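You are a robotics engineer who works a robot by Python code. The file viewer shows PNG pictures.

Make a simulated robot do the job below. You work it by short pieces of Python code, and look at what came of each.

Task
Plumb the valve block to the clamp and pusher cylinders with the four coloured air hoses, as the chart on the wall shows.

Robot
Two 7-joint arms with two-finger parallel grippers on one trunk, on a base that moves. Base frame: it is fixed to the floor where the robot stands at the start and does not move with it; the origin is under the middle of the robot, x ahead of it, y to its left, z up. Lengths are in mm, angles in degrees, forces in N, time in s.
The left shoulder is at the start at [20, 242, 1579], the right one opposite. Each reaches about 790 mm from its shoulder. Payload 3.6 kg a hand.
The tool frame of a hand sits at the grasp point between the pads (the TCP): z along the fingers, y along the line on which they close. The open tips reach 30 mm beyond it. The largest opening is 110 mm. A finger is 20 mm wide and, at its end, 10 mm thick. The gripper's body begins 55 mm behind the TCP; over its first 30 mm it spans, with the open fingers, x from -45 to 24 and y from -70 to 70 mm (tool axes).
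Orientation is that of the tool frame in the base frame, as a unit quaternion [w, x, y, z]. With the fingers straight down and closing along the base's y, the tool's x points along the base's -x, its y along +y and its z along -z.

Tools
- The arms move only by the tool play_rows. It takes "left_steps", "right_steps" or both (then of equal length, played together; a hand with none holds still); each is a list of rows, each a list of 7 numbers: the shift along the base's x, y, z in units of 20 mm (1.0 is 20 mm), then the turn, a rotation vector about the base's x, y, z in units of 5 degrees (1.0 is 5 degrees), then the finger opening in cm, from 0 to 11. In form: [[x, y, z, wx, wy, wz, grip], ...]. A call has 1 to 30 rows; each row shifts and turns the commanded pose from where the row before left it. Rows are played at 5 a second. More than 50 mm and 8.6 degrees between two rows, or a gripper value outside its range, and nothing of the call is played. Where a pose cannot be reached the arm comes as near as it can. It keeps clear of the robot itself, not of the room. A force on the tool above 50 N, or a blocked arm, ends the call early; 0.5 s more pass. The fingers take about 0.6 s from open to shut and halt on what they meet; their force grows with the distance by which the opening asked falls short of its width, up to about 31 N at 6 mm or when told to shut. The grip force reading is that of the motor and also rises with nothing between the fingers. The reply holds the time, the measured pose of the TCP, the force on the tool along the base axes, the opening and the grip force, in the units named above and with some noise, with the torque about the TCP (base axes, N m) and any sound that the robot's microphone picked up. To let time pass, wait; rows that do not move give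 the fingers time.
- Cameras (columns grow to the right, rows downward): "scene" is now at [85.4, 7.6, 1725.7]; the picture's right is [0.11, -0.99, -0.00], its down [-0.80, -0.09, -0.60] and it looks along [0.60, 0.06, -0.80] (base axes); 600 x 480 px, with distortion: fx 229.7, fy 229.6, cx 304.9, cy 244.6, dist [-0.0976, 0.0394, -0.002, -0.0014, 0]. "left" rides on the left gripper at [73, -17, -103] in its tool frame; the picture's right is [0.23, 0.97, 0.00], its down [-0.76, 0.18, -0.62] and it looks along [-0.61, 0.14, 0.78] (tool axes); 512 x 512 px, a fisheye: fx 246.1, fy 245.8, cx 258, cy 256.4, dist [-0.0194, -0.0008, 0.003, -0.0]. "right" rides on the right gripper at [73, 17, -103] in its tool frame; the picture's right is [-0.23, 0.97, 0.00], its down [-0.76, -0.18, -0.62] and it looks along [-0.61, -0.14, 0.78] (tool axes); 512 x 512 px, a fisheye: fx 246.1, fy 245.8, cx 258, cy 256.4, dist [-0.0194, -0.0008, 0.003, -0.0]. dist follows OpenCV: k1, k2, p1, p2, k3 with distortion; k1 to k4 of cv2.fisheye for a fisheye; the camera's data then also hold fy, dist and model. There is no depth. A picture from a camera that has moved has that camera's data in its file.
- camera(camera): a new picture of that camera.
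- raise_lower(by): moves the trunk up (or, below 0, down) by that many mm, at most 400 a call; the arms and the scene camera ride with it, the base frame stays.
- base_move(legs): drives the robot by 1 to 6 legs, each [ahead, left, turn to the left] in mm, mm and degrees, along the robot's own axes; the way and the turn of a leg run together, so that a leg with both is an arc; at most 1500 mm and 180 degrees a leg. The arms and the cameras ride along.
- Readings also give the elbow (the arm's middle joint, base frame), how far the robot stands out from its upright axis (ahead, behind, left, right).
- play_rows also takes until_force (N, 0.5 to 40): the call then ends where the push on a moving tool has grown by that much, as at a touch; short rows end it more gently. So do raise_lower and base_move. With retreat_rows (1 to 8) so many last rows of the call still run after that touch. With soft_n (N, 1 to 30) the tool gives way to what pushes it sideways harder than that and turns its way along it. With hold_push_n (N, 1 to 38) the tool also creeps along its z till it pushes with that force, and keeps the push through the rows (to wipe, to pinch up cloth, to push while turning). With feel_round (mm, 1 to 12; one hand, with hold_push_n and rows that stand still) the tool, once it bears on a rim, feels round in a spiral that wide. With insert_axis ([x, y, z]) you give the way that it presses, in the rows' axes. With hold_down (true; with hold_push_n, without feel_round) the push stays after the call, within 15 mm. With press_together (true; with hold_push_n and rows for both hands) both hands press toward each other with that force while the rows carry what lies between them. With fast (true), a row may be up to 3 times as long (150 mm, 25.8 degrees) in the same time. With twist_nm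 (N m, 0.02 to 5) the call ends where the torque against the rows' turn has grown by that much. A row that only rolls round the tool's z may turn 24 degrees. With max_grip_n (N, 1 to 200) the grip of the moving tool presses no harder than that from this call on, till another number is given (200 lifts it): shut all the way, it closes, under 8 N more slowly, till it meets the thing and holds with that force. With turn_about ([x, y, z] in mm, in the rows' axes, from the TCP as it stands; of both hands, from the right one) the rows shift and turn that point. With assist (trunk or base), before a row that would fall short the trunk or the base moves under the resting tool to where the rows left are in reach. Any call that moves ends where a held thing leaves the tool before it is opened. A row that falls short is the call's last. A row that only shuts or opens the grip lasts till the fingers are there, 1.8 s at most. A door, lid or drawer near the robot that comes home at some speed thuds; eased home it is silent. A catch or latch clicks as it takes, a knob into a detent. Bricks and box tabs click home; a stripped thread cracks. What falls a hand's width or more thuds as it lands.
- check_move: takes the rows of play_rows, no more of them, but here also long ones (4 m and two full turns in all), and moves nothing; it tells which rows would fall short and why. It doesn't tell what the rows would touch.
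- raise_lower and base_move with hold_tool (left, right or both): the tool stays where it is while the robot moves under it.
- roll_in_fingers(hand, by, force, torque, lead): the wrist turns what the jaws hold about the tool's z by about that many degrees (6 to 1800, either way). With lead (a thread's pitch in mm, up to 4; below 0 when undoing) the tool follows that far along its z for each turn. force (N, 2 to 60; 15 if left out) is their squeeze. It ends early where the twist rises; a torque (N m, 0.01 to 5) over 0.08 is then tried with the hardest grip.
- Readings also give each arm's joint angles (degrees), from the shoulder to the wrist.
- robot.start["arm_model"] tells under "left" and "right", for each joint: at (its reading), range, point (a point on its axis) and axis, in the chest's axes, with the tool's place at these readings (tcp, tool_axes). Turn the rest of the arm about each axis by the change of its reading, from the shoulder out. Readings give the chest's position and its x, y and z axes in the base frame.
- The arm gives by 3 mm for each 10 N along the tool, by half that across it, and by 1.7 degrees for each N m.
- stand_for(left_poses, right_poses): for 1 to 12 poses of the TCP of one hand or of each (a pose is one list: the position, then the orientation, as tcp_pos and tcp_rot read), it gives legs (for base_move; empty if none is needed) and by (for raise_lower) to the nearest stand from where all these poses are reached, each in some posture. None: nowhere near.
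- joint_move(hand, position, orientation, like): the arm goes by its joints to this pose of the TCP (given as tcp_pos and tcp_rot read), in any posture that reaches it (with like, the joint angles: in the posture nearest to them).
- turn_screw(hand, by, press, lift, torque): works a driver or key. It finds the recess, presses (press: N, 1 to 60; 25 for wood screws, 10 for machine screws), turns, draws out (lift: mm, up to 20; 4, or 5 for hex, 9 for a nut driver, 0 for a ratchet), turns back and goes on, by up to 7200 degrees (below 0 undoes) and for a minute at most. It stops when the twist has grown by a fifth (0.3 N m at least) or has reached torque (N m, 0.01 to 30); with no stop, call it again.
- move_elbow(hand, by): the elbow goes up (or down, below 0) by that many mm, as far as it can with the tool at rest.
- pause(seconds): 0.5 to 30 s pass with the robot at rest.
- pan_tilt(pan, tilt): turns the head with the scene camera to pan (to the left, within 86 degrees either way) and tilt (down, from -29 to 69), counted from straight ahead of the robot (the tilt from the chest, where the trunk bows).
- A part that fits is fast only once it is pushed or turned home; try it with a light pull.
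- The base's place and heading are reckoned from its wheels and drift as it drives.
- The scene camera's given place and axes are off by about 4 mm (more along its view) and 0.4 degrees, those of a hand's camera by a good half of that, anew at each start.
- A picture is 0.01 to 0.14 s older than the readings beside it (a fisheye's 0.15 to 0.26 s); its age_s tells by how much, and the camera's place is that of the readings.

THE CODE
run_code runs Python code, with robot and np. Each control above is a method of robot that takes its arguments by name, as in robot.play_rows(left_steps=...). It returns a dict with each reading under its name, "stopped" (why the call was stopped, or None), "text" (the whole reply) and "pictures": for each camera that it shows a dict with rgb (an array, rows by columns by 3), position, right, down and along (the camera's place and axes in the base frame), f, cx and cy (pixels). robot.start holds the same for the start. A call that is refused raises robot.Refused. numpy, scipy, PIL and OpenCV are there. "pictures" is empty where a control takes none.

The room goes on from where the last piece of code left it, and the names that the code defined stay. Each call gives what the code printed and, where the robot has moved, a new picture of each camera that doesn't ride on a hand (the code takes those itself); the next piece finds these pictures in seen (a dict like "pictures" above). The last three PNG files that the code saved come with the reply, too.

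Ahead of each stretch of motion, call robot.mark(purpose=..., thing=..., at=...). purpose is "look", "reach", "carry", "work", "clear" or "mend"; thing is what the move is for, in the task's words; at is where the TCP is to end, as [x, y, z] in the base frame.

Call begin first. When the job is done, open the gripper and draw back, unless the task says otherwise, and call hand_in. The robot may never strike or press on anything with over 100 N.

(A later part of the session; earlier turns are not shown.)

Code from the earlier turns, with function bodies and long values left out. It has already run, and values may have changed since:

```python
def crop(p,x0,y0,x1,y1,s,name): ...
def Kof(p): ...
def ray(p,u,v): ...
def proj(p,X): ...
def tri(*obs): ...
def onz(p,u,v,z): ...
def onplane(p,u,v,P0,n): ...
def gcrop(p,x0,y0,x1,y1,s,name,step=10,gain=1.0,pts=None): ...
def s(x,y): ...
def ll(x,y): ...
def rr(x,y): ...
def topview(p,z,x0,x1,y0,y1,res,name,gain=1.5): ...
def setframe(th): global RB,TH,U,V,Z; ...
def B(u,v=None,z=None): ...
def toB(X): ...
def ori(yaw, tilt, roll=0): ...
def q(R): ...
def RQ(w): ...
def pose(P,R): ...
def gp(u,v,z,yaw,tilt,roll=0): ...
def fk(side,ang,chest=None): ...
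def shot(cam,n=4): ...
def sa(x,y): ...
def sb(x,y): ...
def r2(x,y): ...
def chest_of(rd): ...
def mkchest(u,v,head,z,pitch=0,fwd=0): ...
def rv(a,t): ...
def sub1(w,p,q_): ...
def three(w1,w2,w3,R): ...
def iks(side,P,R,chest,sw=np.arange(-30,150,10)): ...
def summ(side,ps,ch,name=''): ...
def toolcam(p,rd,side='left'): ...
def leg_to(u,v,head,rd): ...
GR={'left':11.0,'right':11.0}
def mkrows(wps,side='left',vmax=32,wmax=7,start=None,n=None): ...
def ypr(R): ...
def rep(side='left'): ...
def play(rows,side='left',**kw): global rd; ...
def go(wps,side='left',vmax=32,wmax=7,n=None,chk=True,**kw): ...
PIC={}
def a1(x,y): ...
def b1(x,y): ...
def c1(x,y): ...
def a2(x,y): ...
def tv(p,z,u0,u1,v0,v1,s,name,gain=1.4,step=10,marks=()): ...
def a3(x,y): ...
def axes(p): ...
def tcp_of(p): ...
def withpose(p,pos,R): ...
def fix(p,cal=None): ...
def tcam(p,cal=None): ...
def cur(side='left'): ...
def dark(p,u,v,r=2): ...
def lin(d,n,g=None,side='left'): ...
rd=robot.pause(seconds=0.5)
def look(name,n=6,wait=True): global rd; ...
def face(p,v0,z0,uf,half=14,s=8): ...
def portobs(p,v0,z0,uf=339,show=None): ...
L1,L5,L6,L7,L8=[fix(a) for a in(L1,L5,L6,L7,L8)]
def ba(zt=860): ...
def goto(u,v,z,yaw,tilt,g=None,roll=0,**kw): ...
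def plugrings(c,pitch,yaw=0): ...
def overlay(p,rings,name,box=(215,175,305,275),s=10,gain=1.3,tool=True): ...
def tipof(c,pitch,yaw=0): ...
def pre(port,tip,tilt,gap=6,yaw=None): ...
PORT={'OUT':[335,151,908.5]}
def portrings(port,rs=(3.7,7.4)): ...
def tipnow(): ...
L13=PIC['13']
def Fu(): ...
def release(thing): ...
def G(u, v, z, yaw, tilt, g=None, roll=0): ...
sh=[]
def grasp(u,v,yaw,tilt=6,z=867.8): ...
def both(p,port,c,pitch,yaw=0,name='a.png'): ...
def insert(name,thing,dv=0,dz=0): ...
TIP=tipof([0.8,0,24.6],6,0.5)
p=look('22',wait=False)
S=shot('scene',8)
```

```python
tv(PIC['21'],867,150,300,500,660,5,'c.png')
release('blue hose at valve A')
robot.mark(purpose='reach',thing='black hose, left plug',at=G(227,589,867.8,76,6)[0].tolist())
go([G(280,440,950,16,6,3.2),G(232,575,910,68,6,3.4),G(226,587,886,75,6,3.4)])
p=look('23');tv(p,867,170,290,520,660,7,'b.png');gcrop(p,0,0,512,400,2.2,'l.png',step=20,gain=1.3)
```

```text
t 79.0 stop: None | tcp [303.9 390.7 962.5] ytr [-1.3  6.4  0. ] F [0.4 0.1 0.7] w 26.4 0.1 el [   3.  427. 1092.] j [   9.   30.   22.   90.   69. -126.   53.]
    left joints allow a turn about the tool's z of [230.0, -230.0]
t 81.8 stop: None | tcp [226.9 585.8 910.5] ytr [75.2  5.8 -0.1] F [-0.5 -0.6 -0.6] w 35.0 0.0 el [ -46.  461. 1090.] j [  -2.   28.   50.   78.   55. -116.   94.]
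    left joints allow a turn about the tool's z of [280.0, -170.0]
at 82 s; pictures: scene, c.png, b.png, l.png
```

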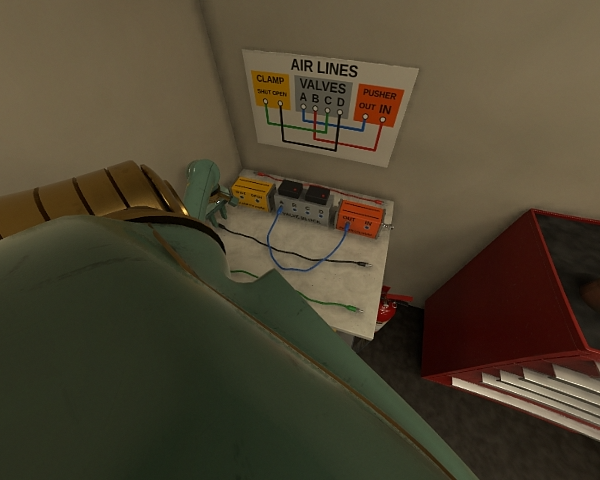

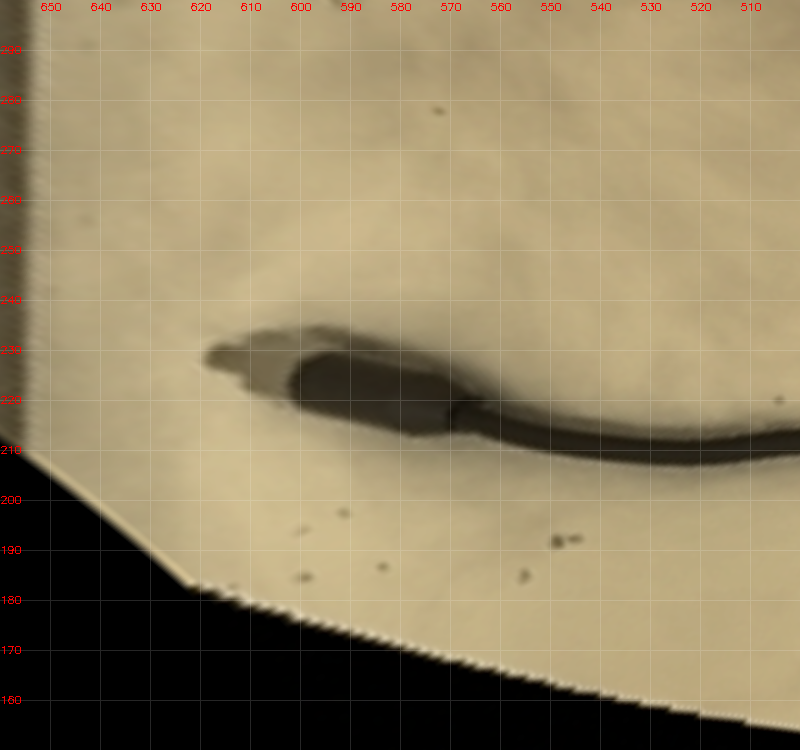

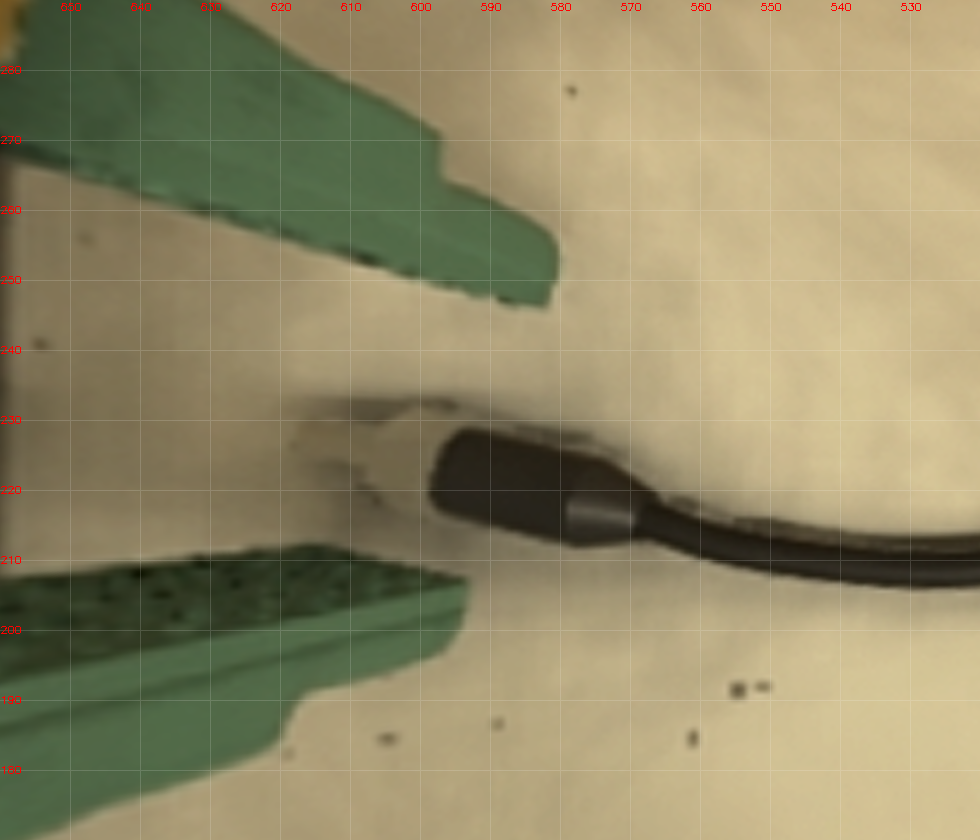

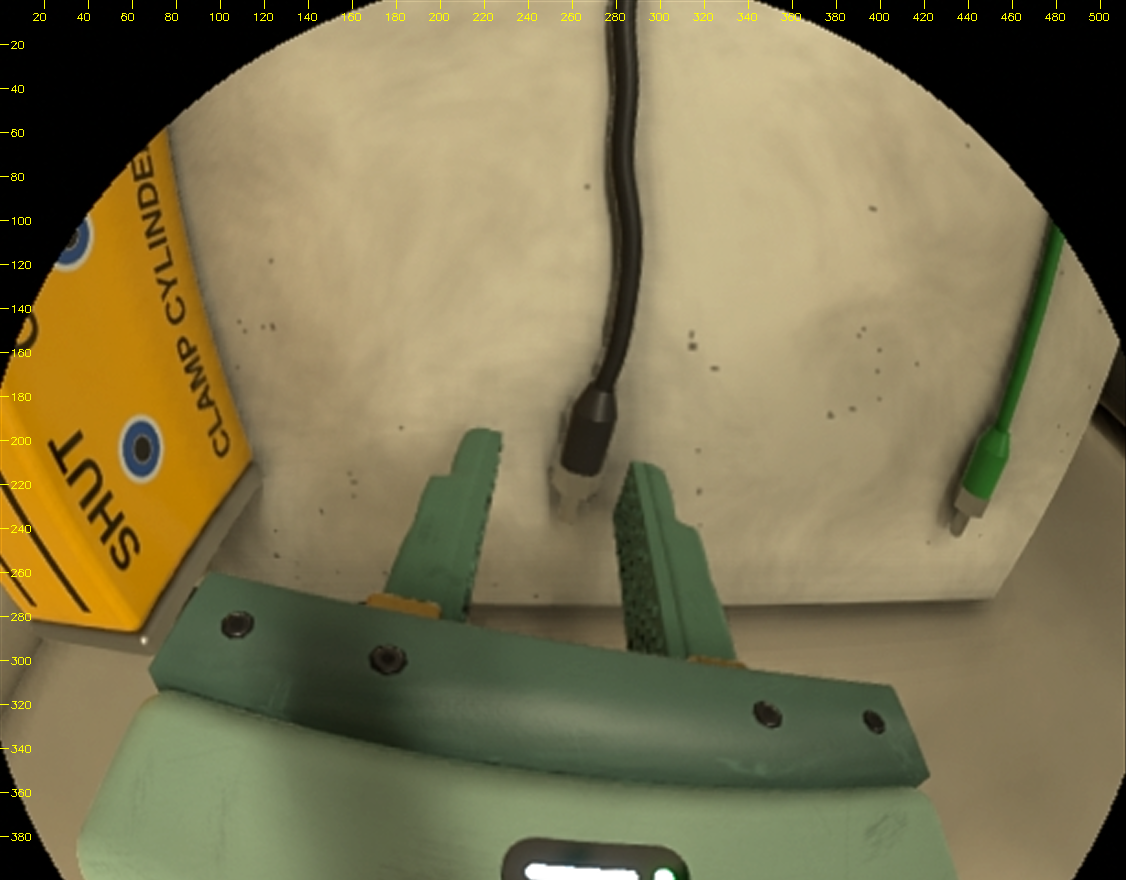

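```python
grasp(220.2,583.3,76)
assert 12<rd['left_grip_width']<15
zc=toB(cur()[0])[2]-866.7;C=[0,0,zc];print(C)
TIP=tipof(C,6,0.5)
robot.mark(purpose='carry',thing='black hose to clamp OPEN',at=pre(PORT['OPEN'],TIP,6)[0].tolist())
go([G(224,578,893,72,6),G(255,520,912,35,6),G(285,493,910,5,6),pre(PORT['OPEN'],TIP,6,7)],vmax=20)
p=look('24');gcrop(p,0,0,512,400,2.2,'l.png',step=20,gain=1.3);both(p,PORT['OPEN'],C,6,0.5)
```

```text
t 84.0 stop: None | tcp [219.4 582.4 890.6] ytr [75.8  6.1  0.2] F [-1.   0.9 -0.6] w 35.0 0.1 el [ -55.  459. 1087.] j [  -4.   27.   49.   78.   53. -112.   93.]
    left joints allow a turn about the tool's z of [280.0, -170.0]
t 85.0 stop: None | tcp [218.  581.9 890.9] ytr [76.   6.1  0.4] F [0.5 0.3 0.4] w 12.4 31.3 el [ -55.  458. 1088.] j [  -4.   27.   49.   78.   53. -112.   93.]
    left_mean force [-0.18, 0.1, 0.31]
    right_mean force [-0.03, -0.07, 0.14]
    left joints allow a turn about the tool's z of [280.0, -170.0]
[0, 0, np.float64(24.221039332881787)]
t 88.1 stop: None | tcp [298.3 490.3 932.5] ytr [-0.5  6.1 -0.2] F [-0.2  0.3  0. ] w 12.4 31.1 el [ -10.  474. 1112.] j [   2.   36.   30.   79.   68. -111.   35.]
    left joints allow a turn about the tool's z of [210.0, -230.0]
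tip [333.1 489.7 908.3] port [340, 489.3, 907.6]
at 89 s; pictures: scene, l.png, a.png
```

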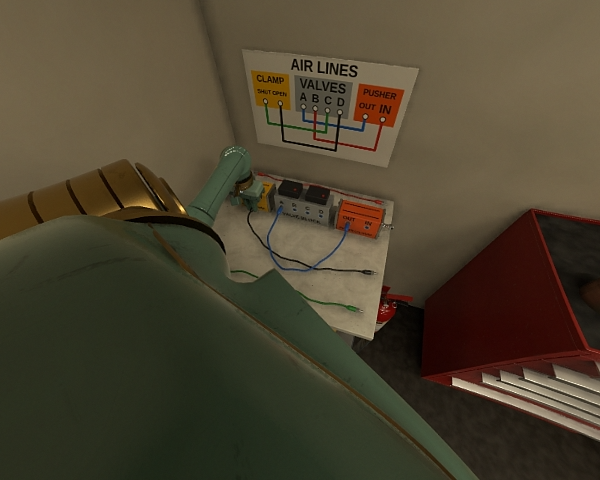

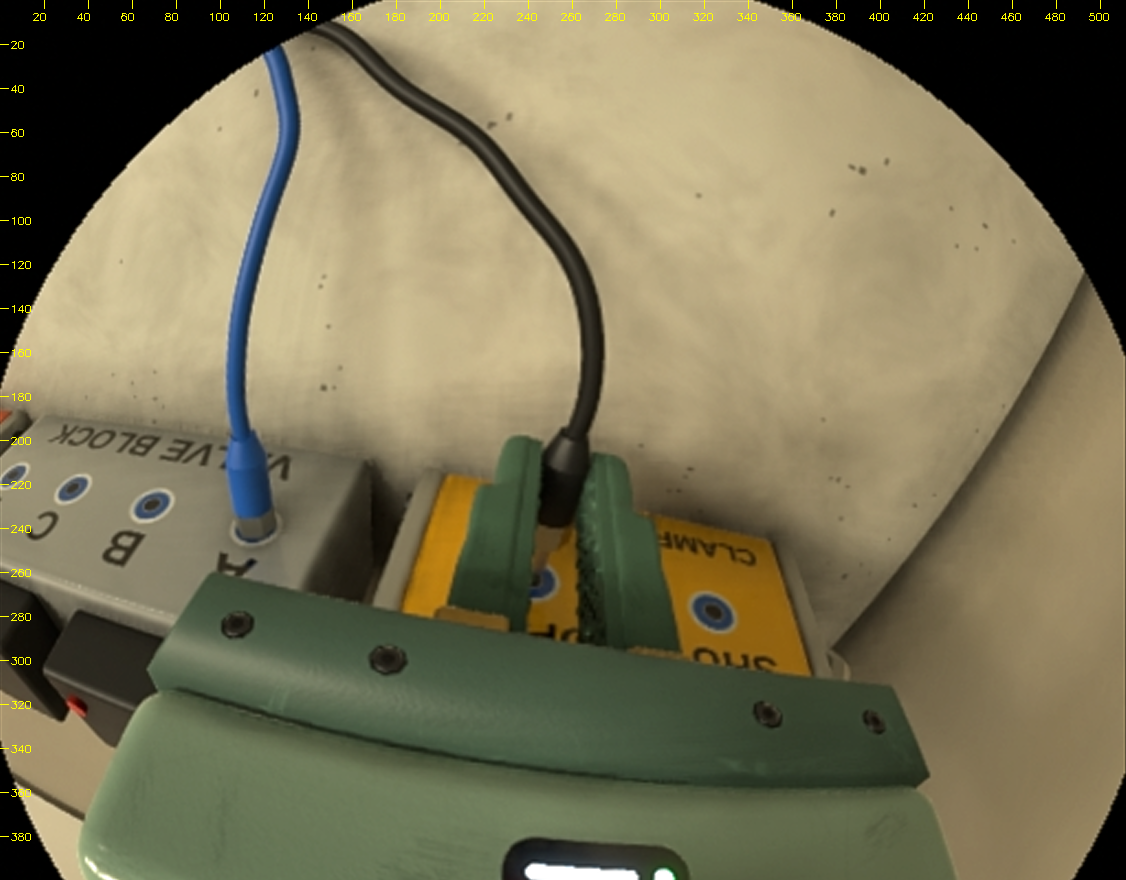

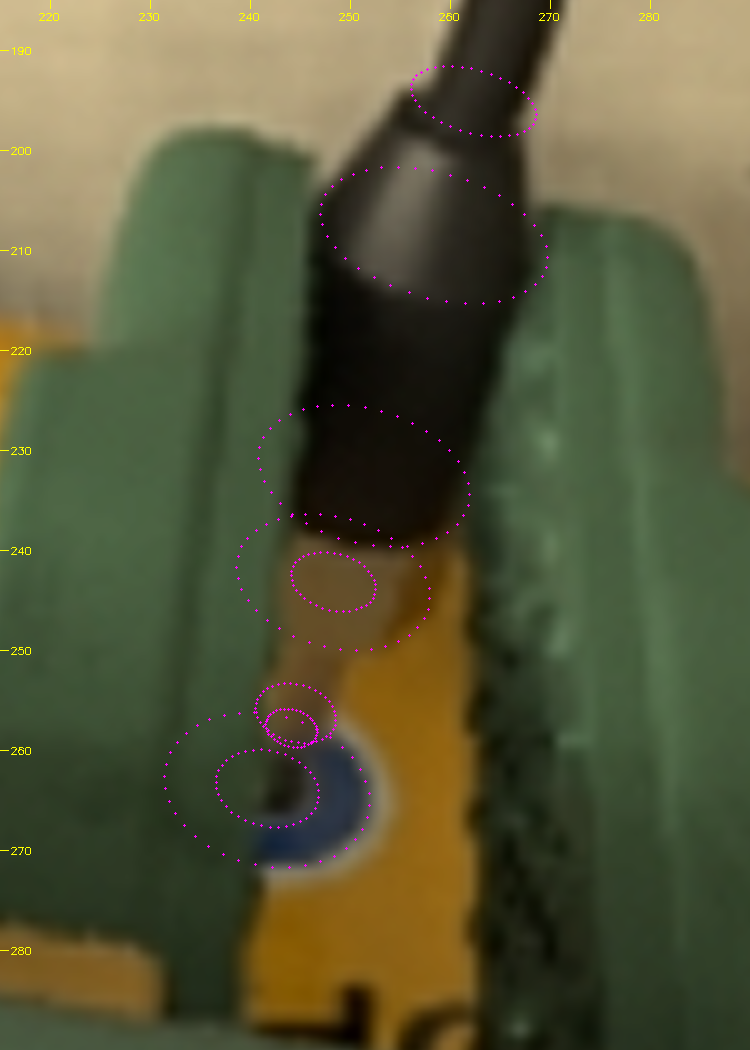

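```python
ok=insert('OPEN','black hose plug into clamp OPEN',dv=-0.3,dz=-0.7);print(ok)
p=look('25',wait=False);gcrop(p,215,185,295,295,6,'a.png',gain=1.5)
S=shot('scene',8);gcrop(S,200,150,410,340,5.5,'b.png',gain=1.6);tv(S,866,0,350,-20,460,2.5,'c.png',step=20,gain=1.5)
```

```text
t 91.5 stop: stopped in row 5 (left hand): the force on the tool changed by as much as was asked; the commanded pose now lies on the row's line, as far along as the tool got | tcp [302.9 489.1 931.8] ytr [-0.4  5.6 -0.2] F [-3.2 -0.3 -0.3] w 12.4 30.6 el [  -5.  469. 1115.] j [   3.   37.   29.   76.   67. -111.   35.]
    left joints allow a turn about the tool's z of [210.0, -230.0]
    stopped in row 5 (left hand) the force on the tool changed by as much as was asked; the commanded pose now lies on the row's line, as far along as the tool got
tip [337.8 488.5 907.5]
NOT IN
False
at 92 s; pictures: scene, a.png, b.png, c.png
```

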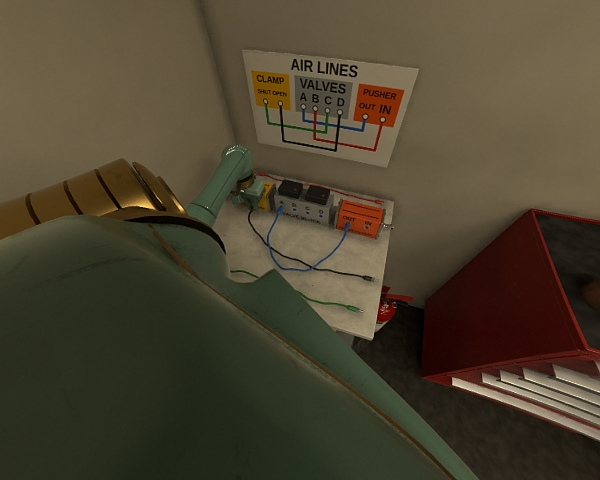

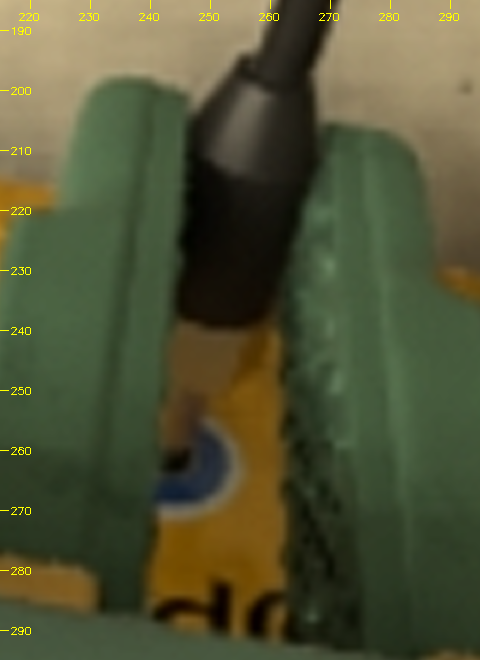

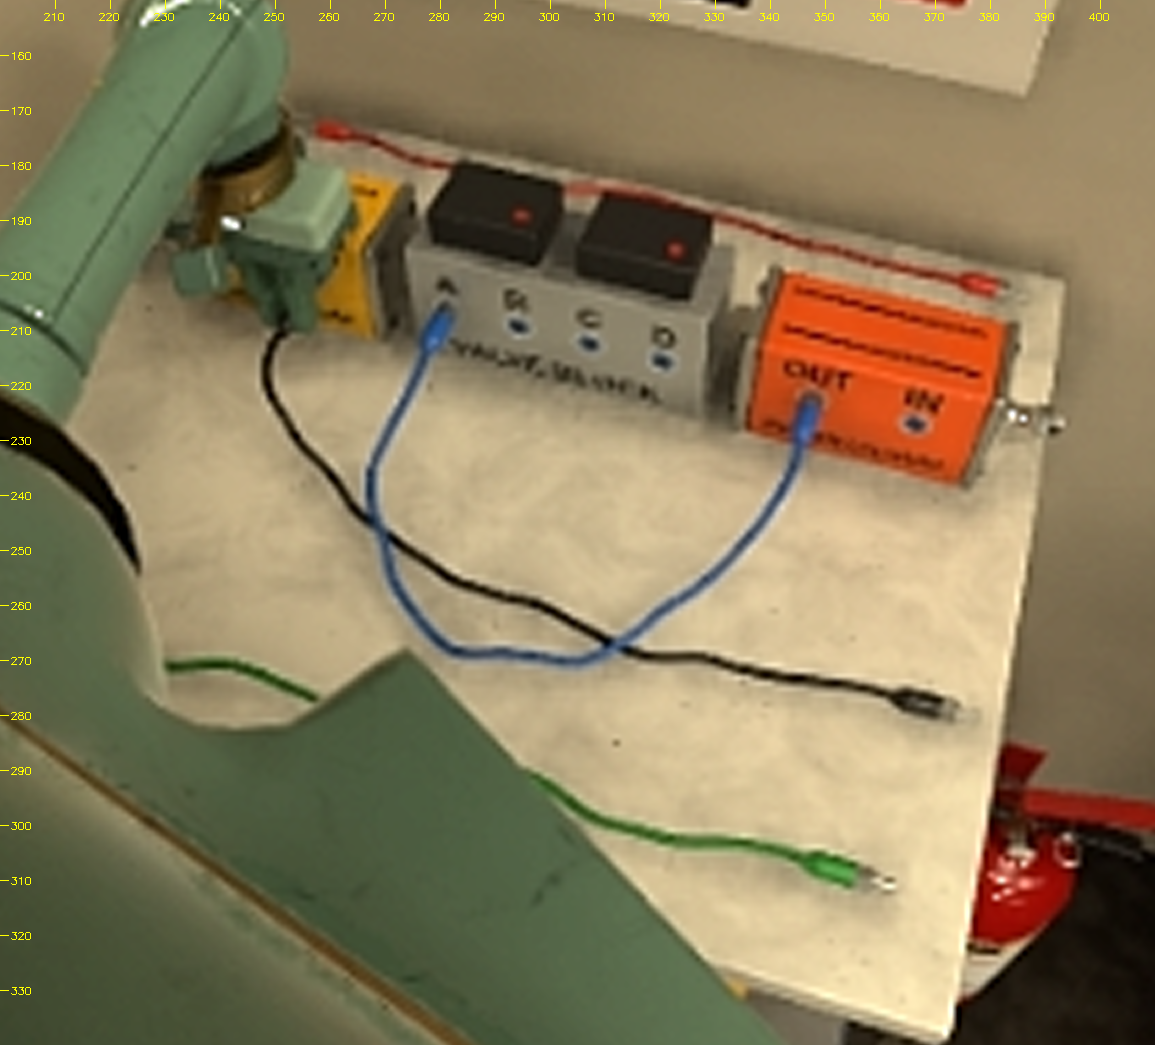

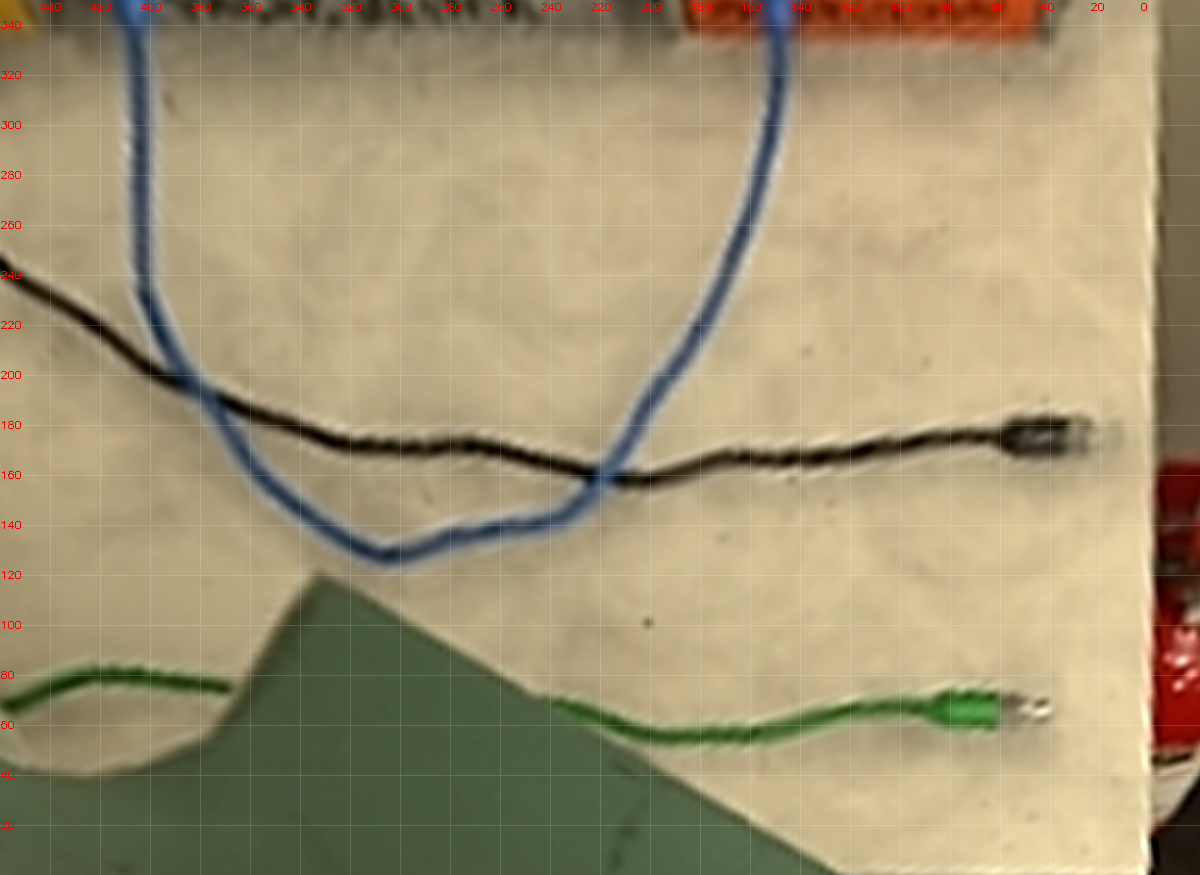

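```python
p=look('25',n=12,wait=False);gcrop(p,230,240,265,278,24,'b.png',gain=2.2,step=5)
P,R=tcp_of(p);overlay(p,portrings(PORT['OPEN'])+[P+R.apply(r) for r in plugrings(C,6,0.5)[3:]],'a.png',box=(230,240,265,278),s=24,tool=False,gain=2.2)
print(np.array(rd['left_ft_torque'])@RB*1000)
```

```text
[-20.7  77.3  20. ]
at 92 s; pictures: b.png, a.png
```

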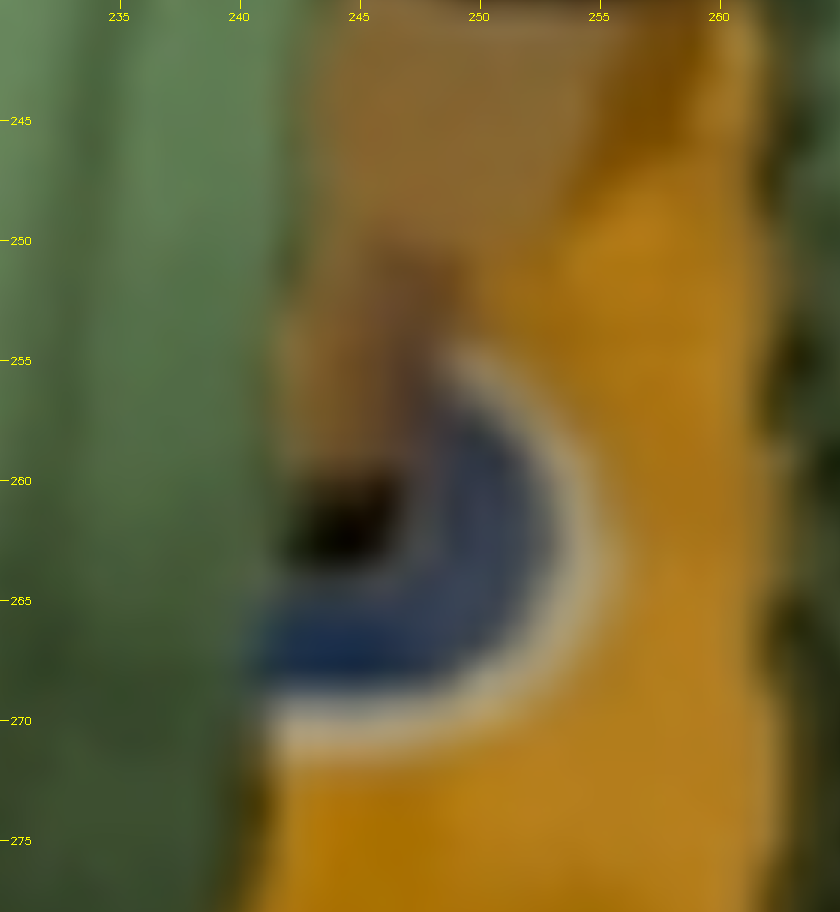

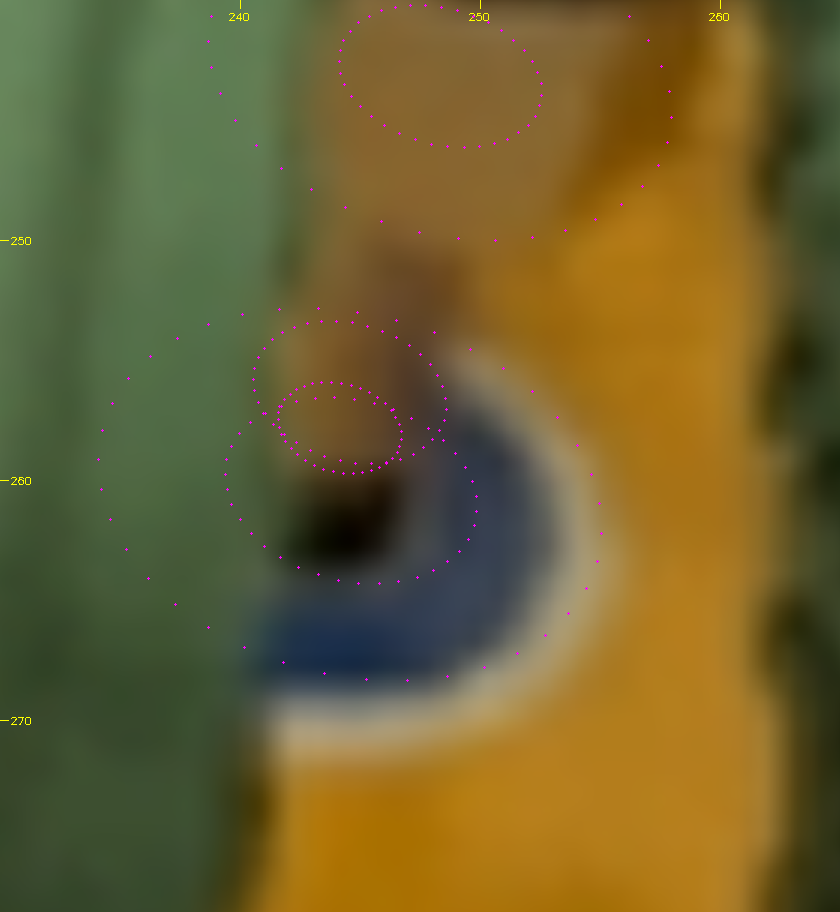

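```python
def insert(name,thing,dv=0,dz=0,first=3):
    port=PORT[name];t=tipnow();P,R=cur()
    robot.mark(purpose='work',thing=thing,at=(P+np.array([port[0]+14.3-t[0],dv,dz])@RB.T).tolist())
    d=port[0]+10-t[0]-first
    play(lin([first,dv,dz],1 if first>0 else 2)+lin([d,-0.014*d,0],int(np.ceil(d/3.2))),until_force=7);t=tipnow();print('tip',t)
    if t[0]<port[0]+4: print('NOT IN');return False
    snap='snap' in str(rd.get('heard',''))
    d=port[0]+14.3-t[0]+8
    play(lin([d,-0.014*d,0],6),until_force=23);t=tipnow();print('tip',t);snap|='snap' in str(rd.get('heard',''))
    if not snap: print('NO SNAP');return False
    play(lin([-(5-Fu())/2.6,0,0],3));print('tip',tipnow(),'pull',Fu())
    return Fu()>2.5
ok=insert('OPEN','black hose plug into clamp OPEN',dv=-0.4,dz=2.6,first=-2.5);print(ok)
p=look('26',wait=False);gcrop(p,215,185,295,295,6,'a.png',gain=1.5)
S=shot('scene',8);tv(S,866,0,350,-20,460,2.5,'c.png',step=20,gain=1.5)
```

```text
t 94.2 stop: stopped in row 7 (left hand): the force on the tool changed by as much as was asked; the commanded pose now lies on the row's line, as far along as the tool got | tcp [312.2 489.4 933.9] ytr [-0.3  5.8 -0. ] F [-1.6  0.8  0.3] w 12.4 30.8 el [   7.  469. 1116.] j [   5.   38.   28.   75.   67. -110.   34.]
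    left joints allow a turn about the tool's z of [210.0, -220.0]
    stopped in row 7 (left hand) the force on the tool changed by as much as was asked; the commanded pose now lies on the row's line, as far along as the tool got
tip [347.1 488.9 909.6]
t 95.6 stop: None | tcp [317.1 488.3 933.1] ytr [-0.6  4.8 -0.4] F [-22.3  -0.6   1.7] w 12.4 31.1 el [  15.  464. 1121.] j [   8.   38.   26.   71.   67. -110.   33.]
    left joints allow a turn about the tool's z of [210.0, -220.0]
    heard snap
tip [351.6 487.5 908.3]
t 96.5 stop: None | tcp [318.  488.  933.7] ytr [-0.6  5.8 -0.4] F [ 0.2  1.2 -2.2] w 12.4 31.0 el [  12.  468. 1118.] j [   6.   38.   27.   74.   67. -110.   34.]
    left joints allow a turn about the tool's z of [210.0, -220.0]
tip [352.9 487.2 909.5] pull 0.19826196353176131
False
at 97 s; pictures: scene, a.png, c.png
```

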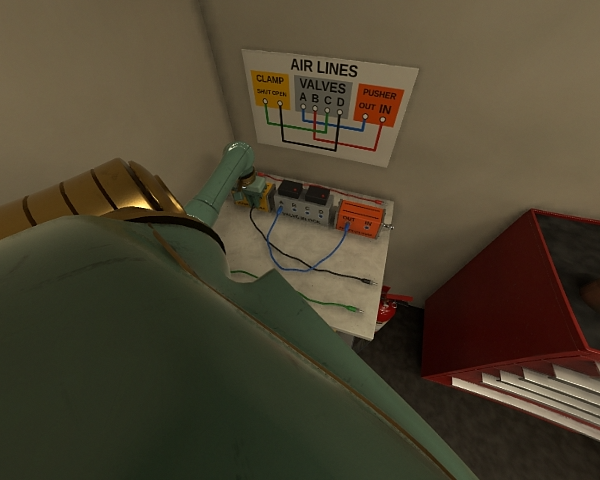

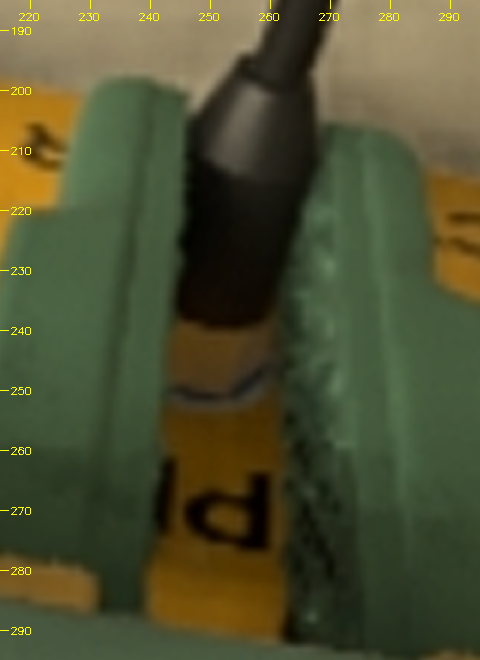

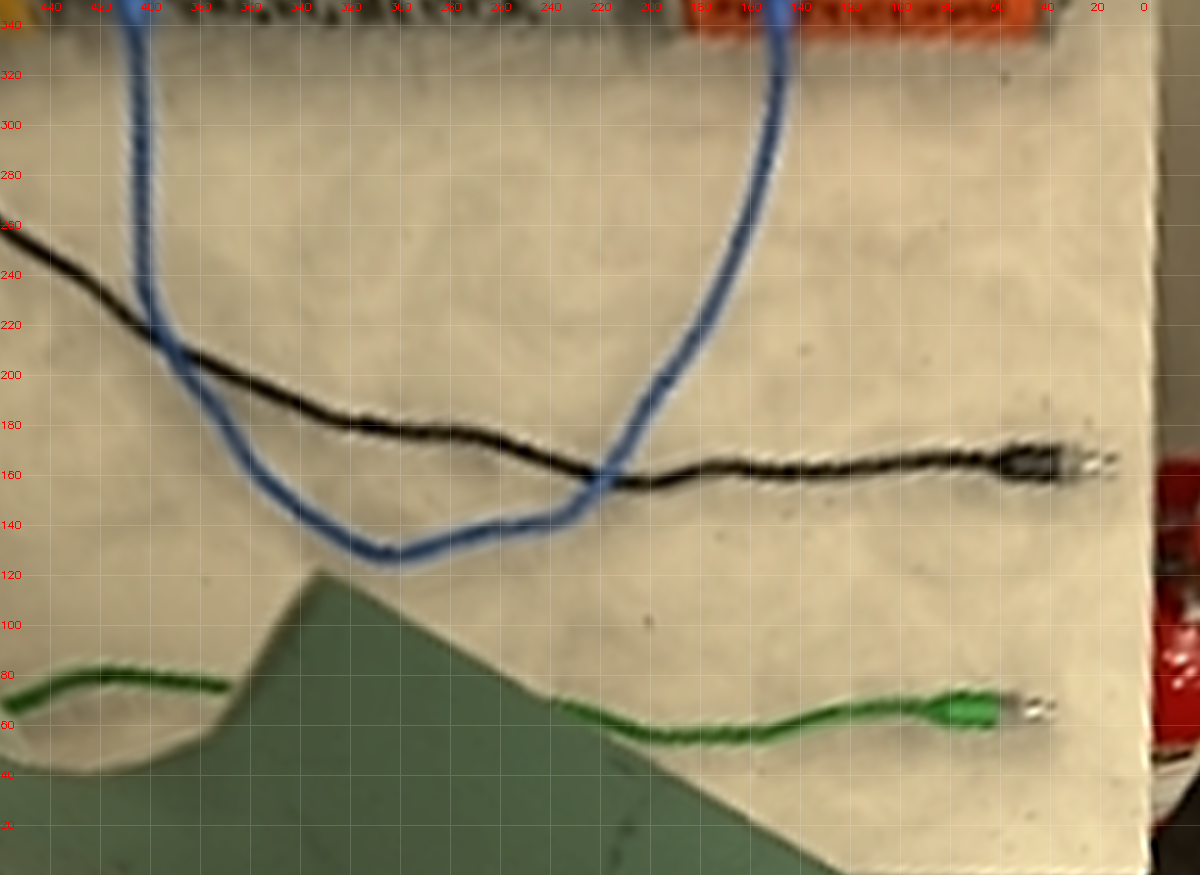

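```python
play(lin([-2.5,0,0],1));print(tipnow(),Fu())
assert Fu()>2.5
release('black hose at clamp OPEN')
robot.mark(purpose='reach',thing='black hose, right plug',at=G(160,48,867.8,-90,6)[0].tolist())
go([G(275,440,955,-10,6,3.0),G(175,90,925,-80,6,3.4),G(160,50,886,-90,6,3.4)])
p=look('27');tv(p,867,100,220,-10,130,7,'b.png');gcrop(p,0,0,512,400,2.2,'l.png',step=20,gain=1.2)
```

```text
t 97.0 stop: None | tcp [316.6 488.7 933.9] ytr [-0.4  6.4 -0.3] F [ 7.7  2.2 -3.9] w 12.4 31.1 el [   6.  466. 1118.] j [   6.   38.   28.   74.   67. -110.   34.]
    left joints allow a turn about the tool's z of [210.0, -220.0]
[351.8 488.  910.1] 7.701524705802294
t 98.7 stop: None | tcp [304.3 488.3 963.2] ytr [-0.8  5.9 -0.5] F [-0.8  0.1  0.1] w 26.5 0.0 el [   0.  477. 1119.] j [   3.   38.   30.   81.   73. -118.   40.]
    left joints allow a turn about the tool's z of [210.0, -230.0]
t 102.4 stop: None | tcp [160.   53.1 911.2] ytr [-89.8   6.1   0.3] F [-0.9 -0.1  0.1] w 32.6 0.0 el [  -1.  311. 1067.] j [  19.   13.  -26.   94.   63. -119.    9.]
    left joints allow a turn about the tool's z of [190.0, -90.0]
at 103 s; pictures: scene, b.png, l.png
```

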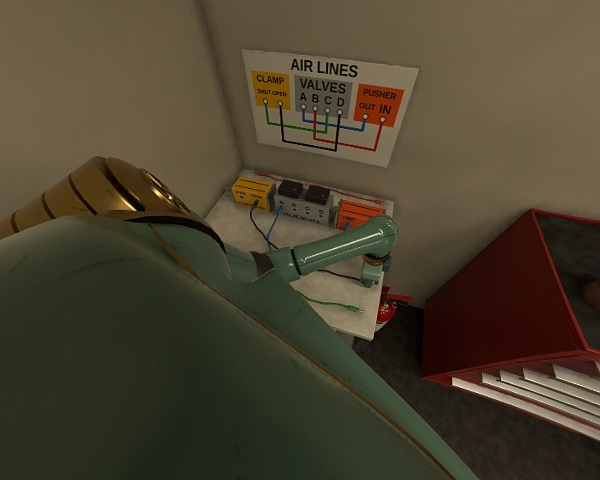

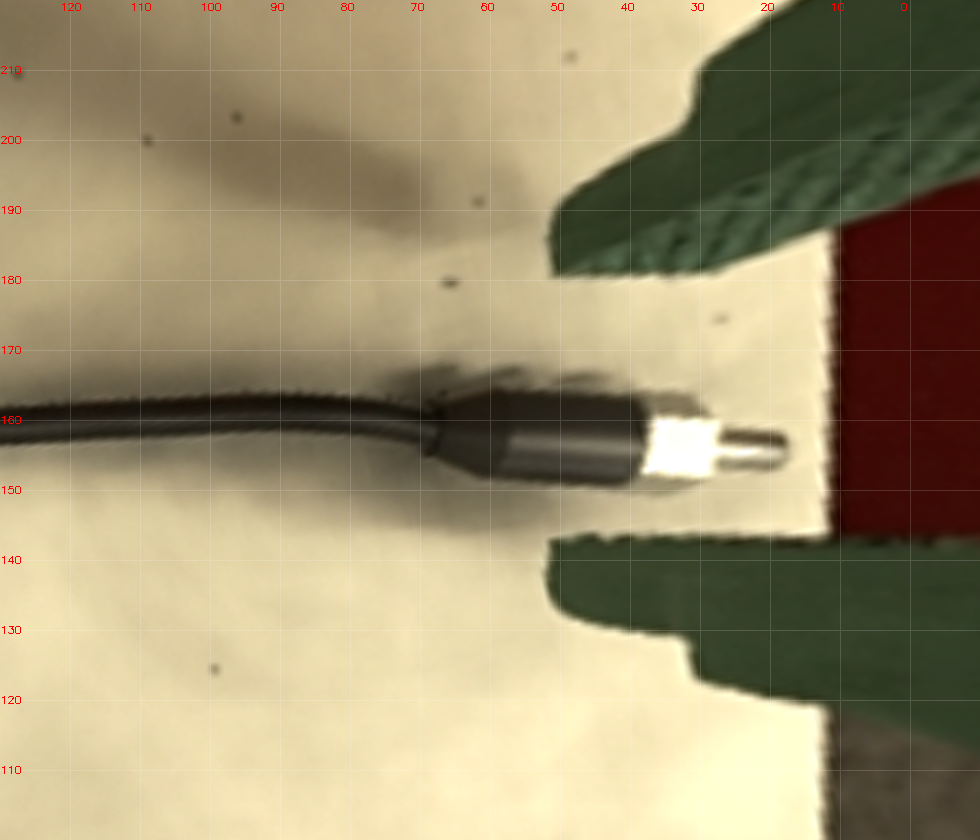

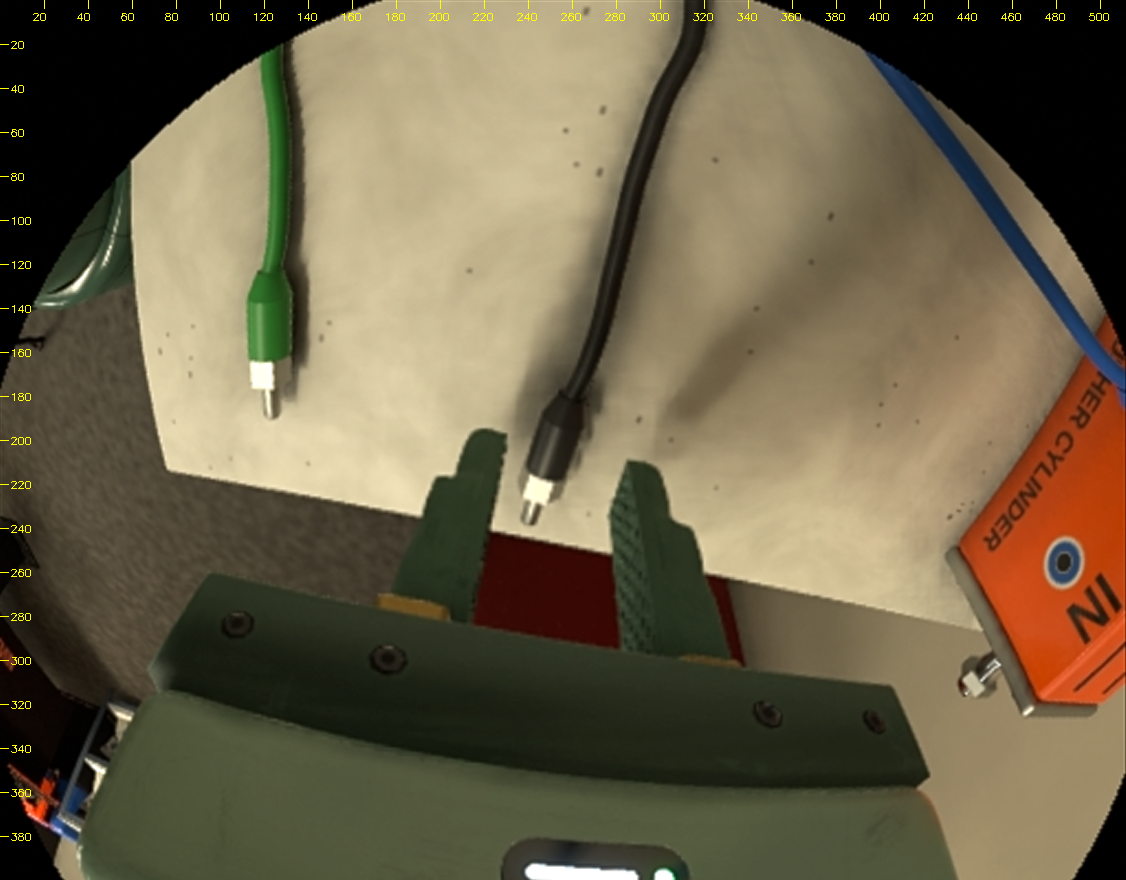

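```python
grasp(157.6,51.5,-93)
assert 12<rd['left_grip_width']<15
zc=toB(cur()[0])[2]-866.7;C=[0,0,zc+0.8];print(C)
TIP=tipof(C,6,0.5)
robot.mark(purpose='carry',thing='black hose to valve D',at=pre(PORT['D'],TIP,6)[0].tolist())
go([G(150,56,882,-93,6),G(112,110,888,-88,6),G(140,165,960,-58,6),G(225,228,970,-15,6),G(280,246,922,-2,6),pre(PORT['D'],TIP,6,6)],vmax=24)
p=look('28');gcrop(p,0,0,512,400,2.2,'l.png',step=20,gain=1.3);both(p,PORT['D'],C,6,0.5)
S=shot('scene',8);gcrop(S,200,150,410,340,5.5,'b.png',gain=1.6)
```

```text
t 103.9 stop: None | tcp [156.3  52.6 891.8] ytr [-92.9   5.9   0.1] F [ 0.6  0.1 -0.5] w 32.6 0.0 el [  -3.  311. 1068.] j [  18.   14.  -28.   90.   61. -114.    3.]
    left joints allow a turn about the tool's z of [190.0, -100.0]
t 104.9 stop: None | tcp [156.2  53.1 891.6] ytr [-92.9   5.9   0.1] F [-0.5  0.3 -1.7] w 12.8 30.9 el [  -3.  311. 1068.] j [  18.   14.  -28.   90.   61. -114.    3.]
    left_mean force [0.1, -0.01, 0.09]
    right_mean force [-0.12, 0.03, 0.12]
    left joints allow a turn about the tool's z of [190.0, -100.0]
[0, 0, np.float64(25.70050483139396)]
t 109.2 stop: None | tcp [298.3 250.2 933.7] ytr [-1.2  5.9  0.2] F [ 0.8 -0.2 -0.2] w 12.7 31.0 el [  26.  385. 1089.] j [  16.   27.   -2.   88.   64. -120.   70.]
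    left joints allow a turn about the tool's z of [250.0, -210.0]
tip [333.2 249.4 907.5] port [336.5, 248, 908.5]
at 110 s; pictures: scene, l.png, a.png, b.png
```

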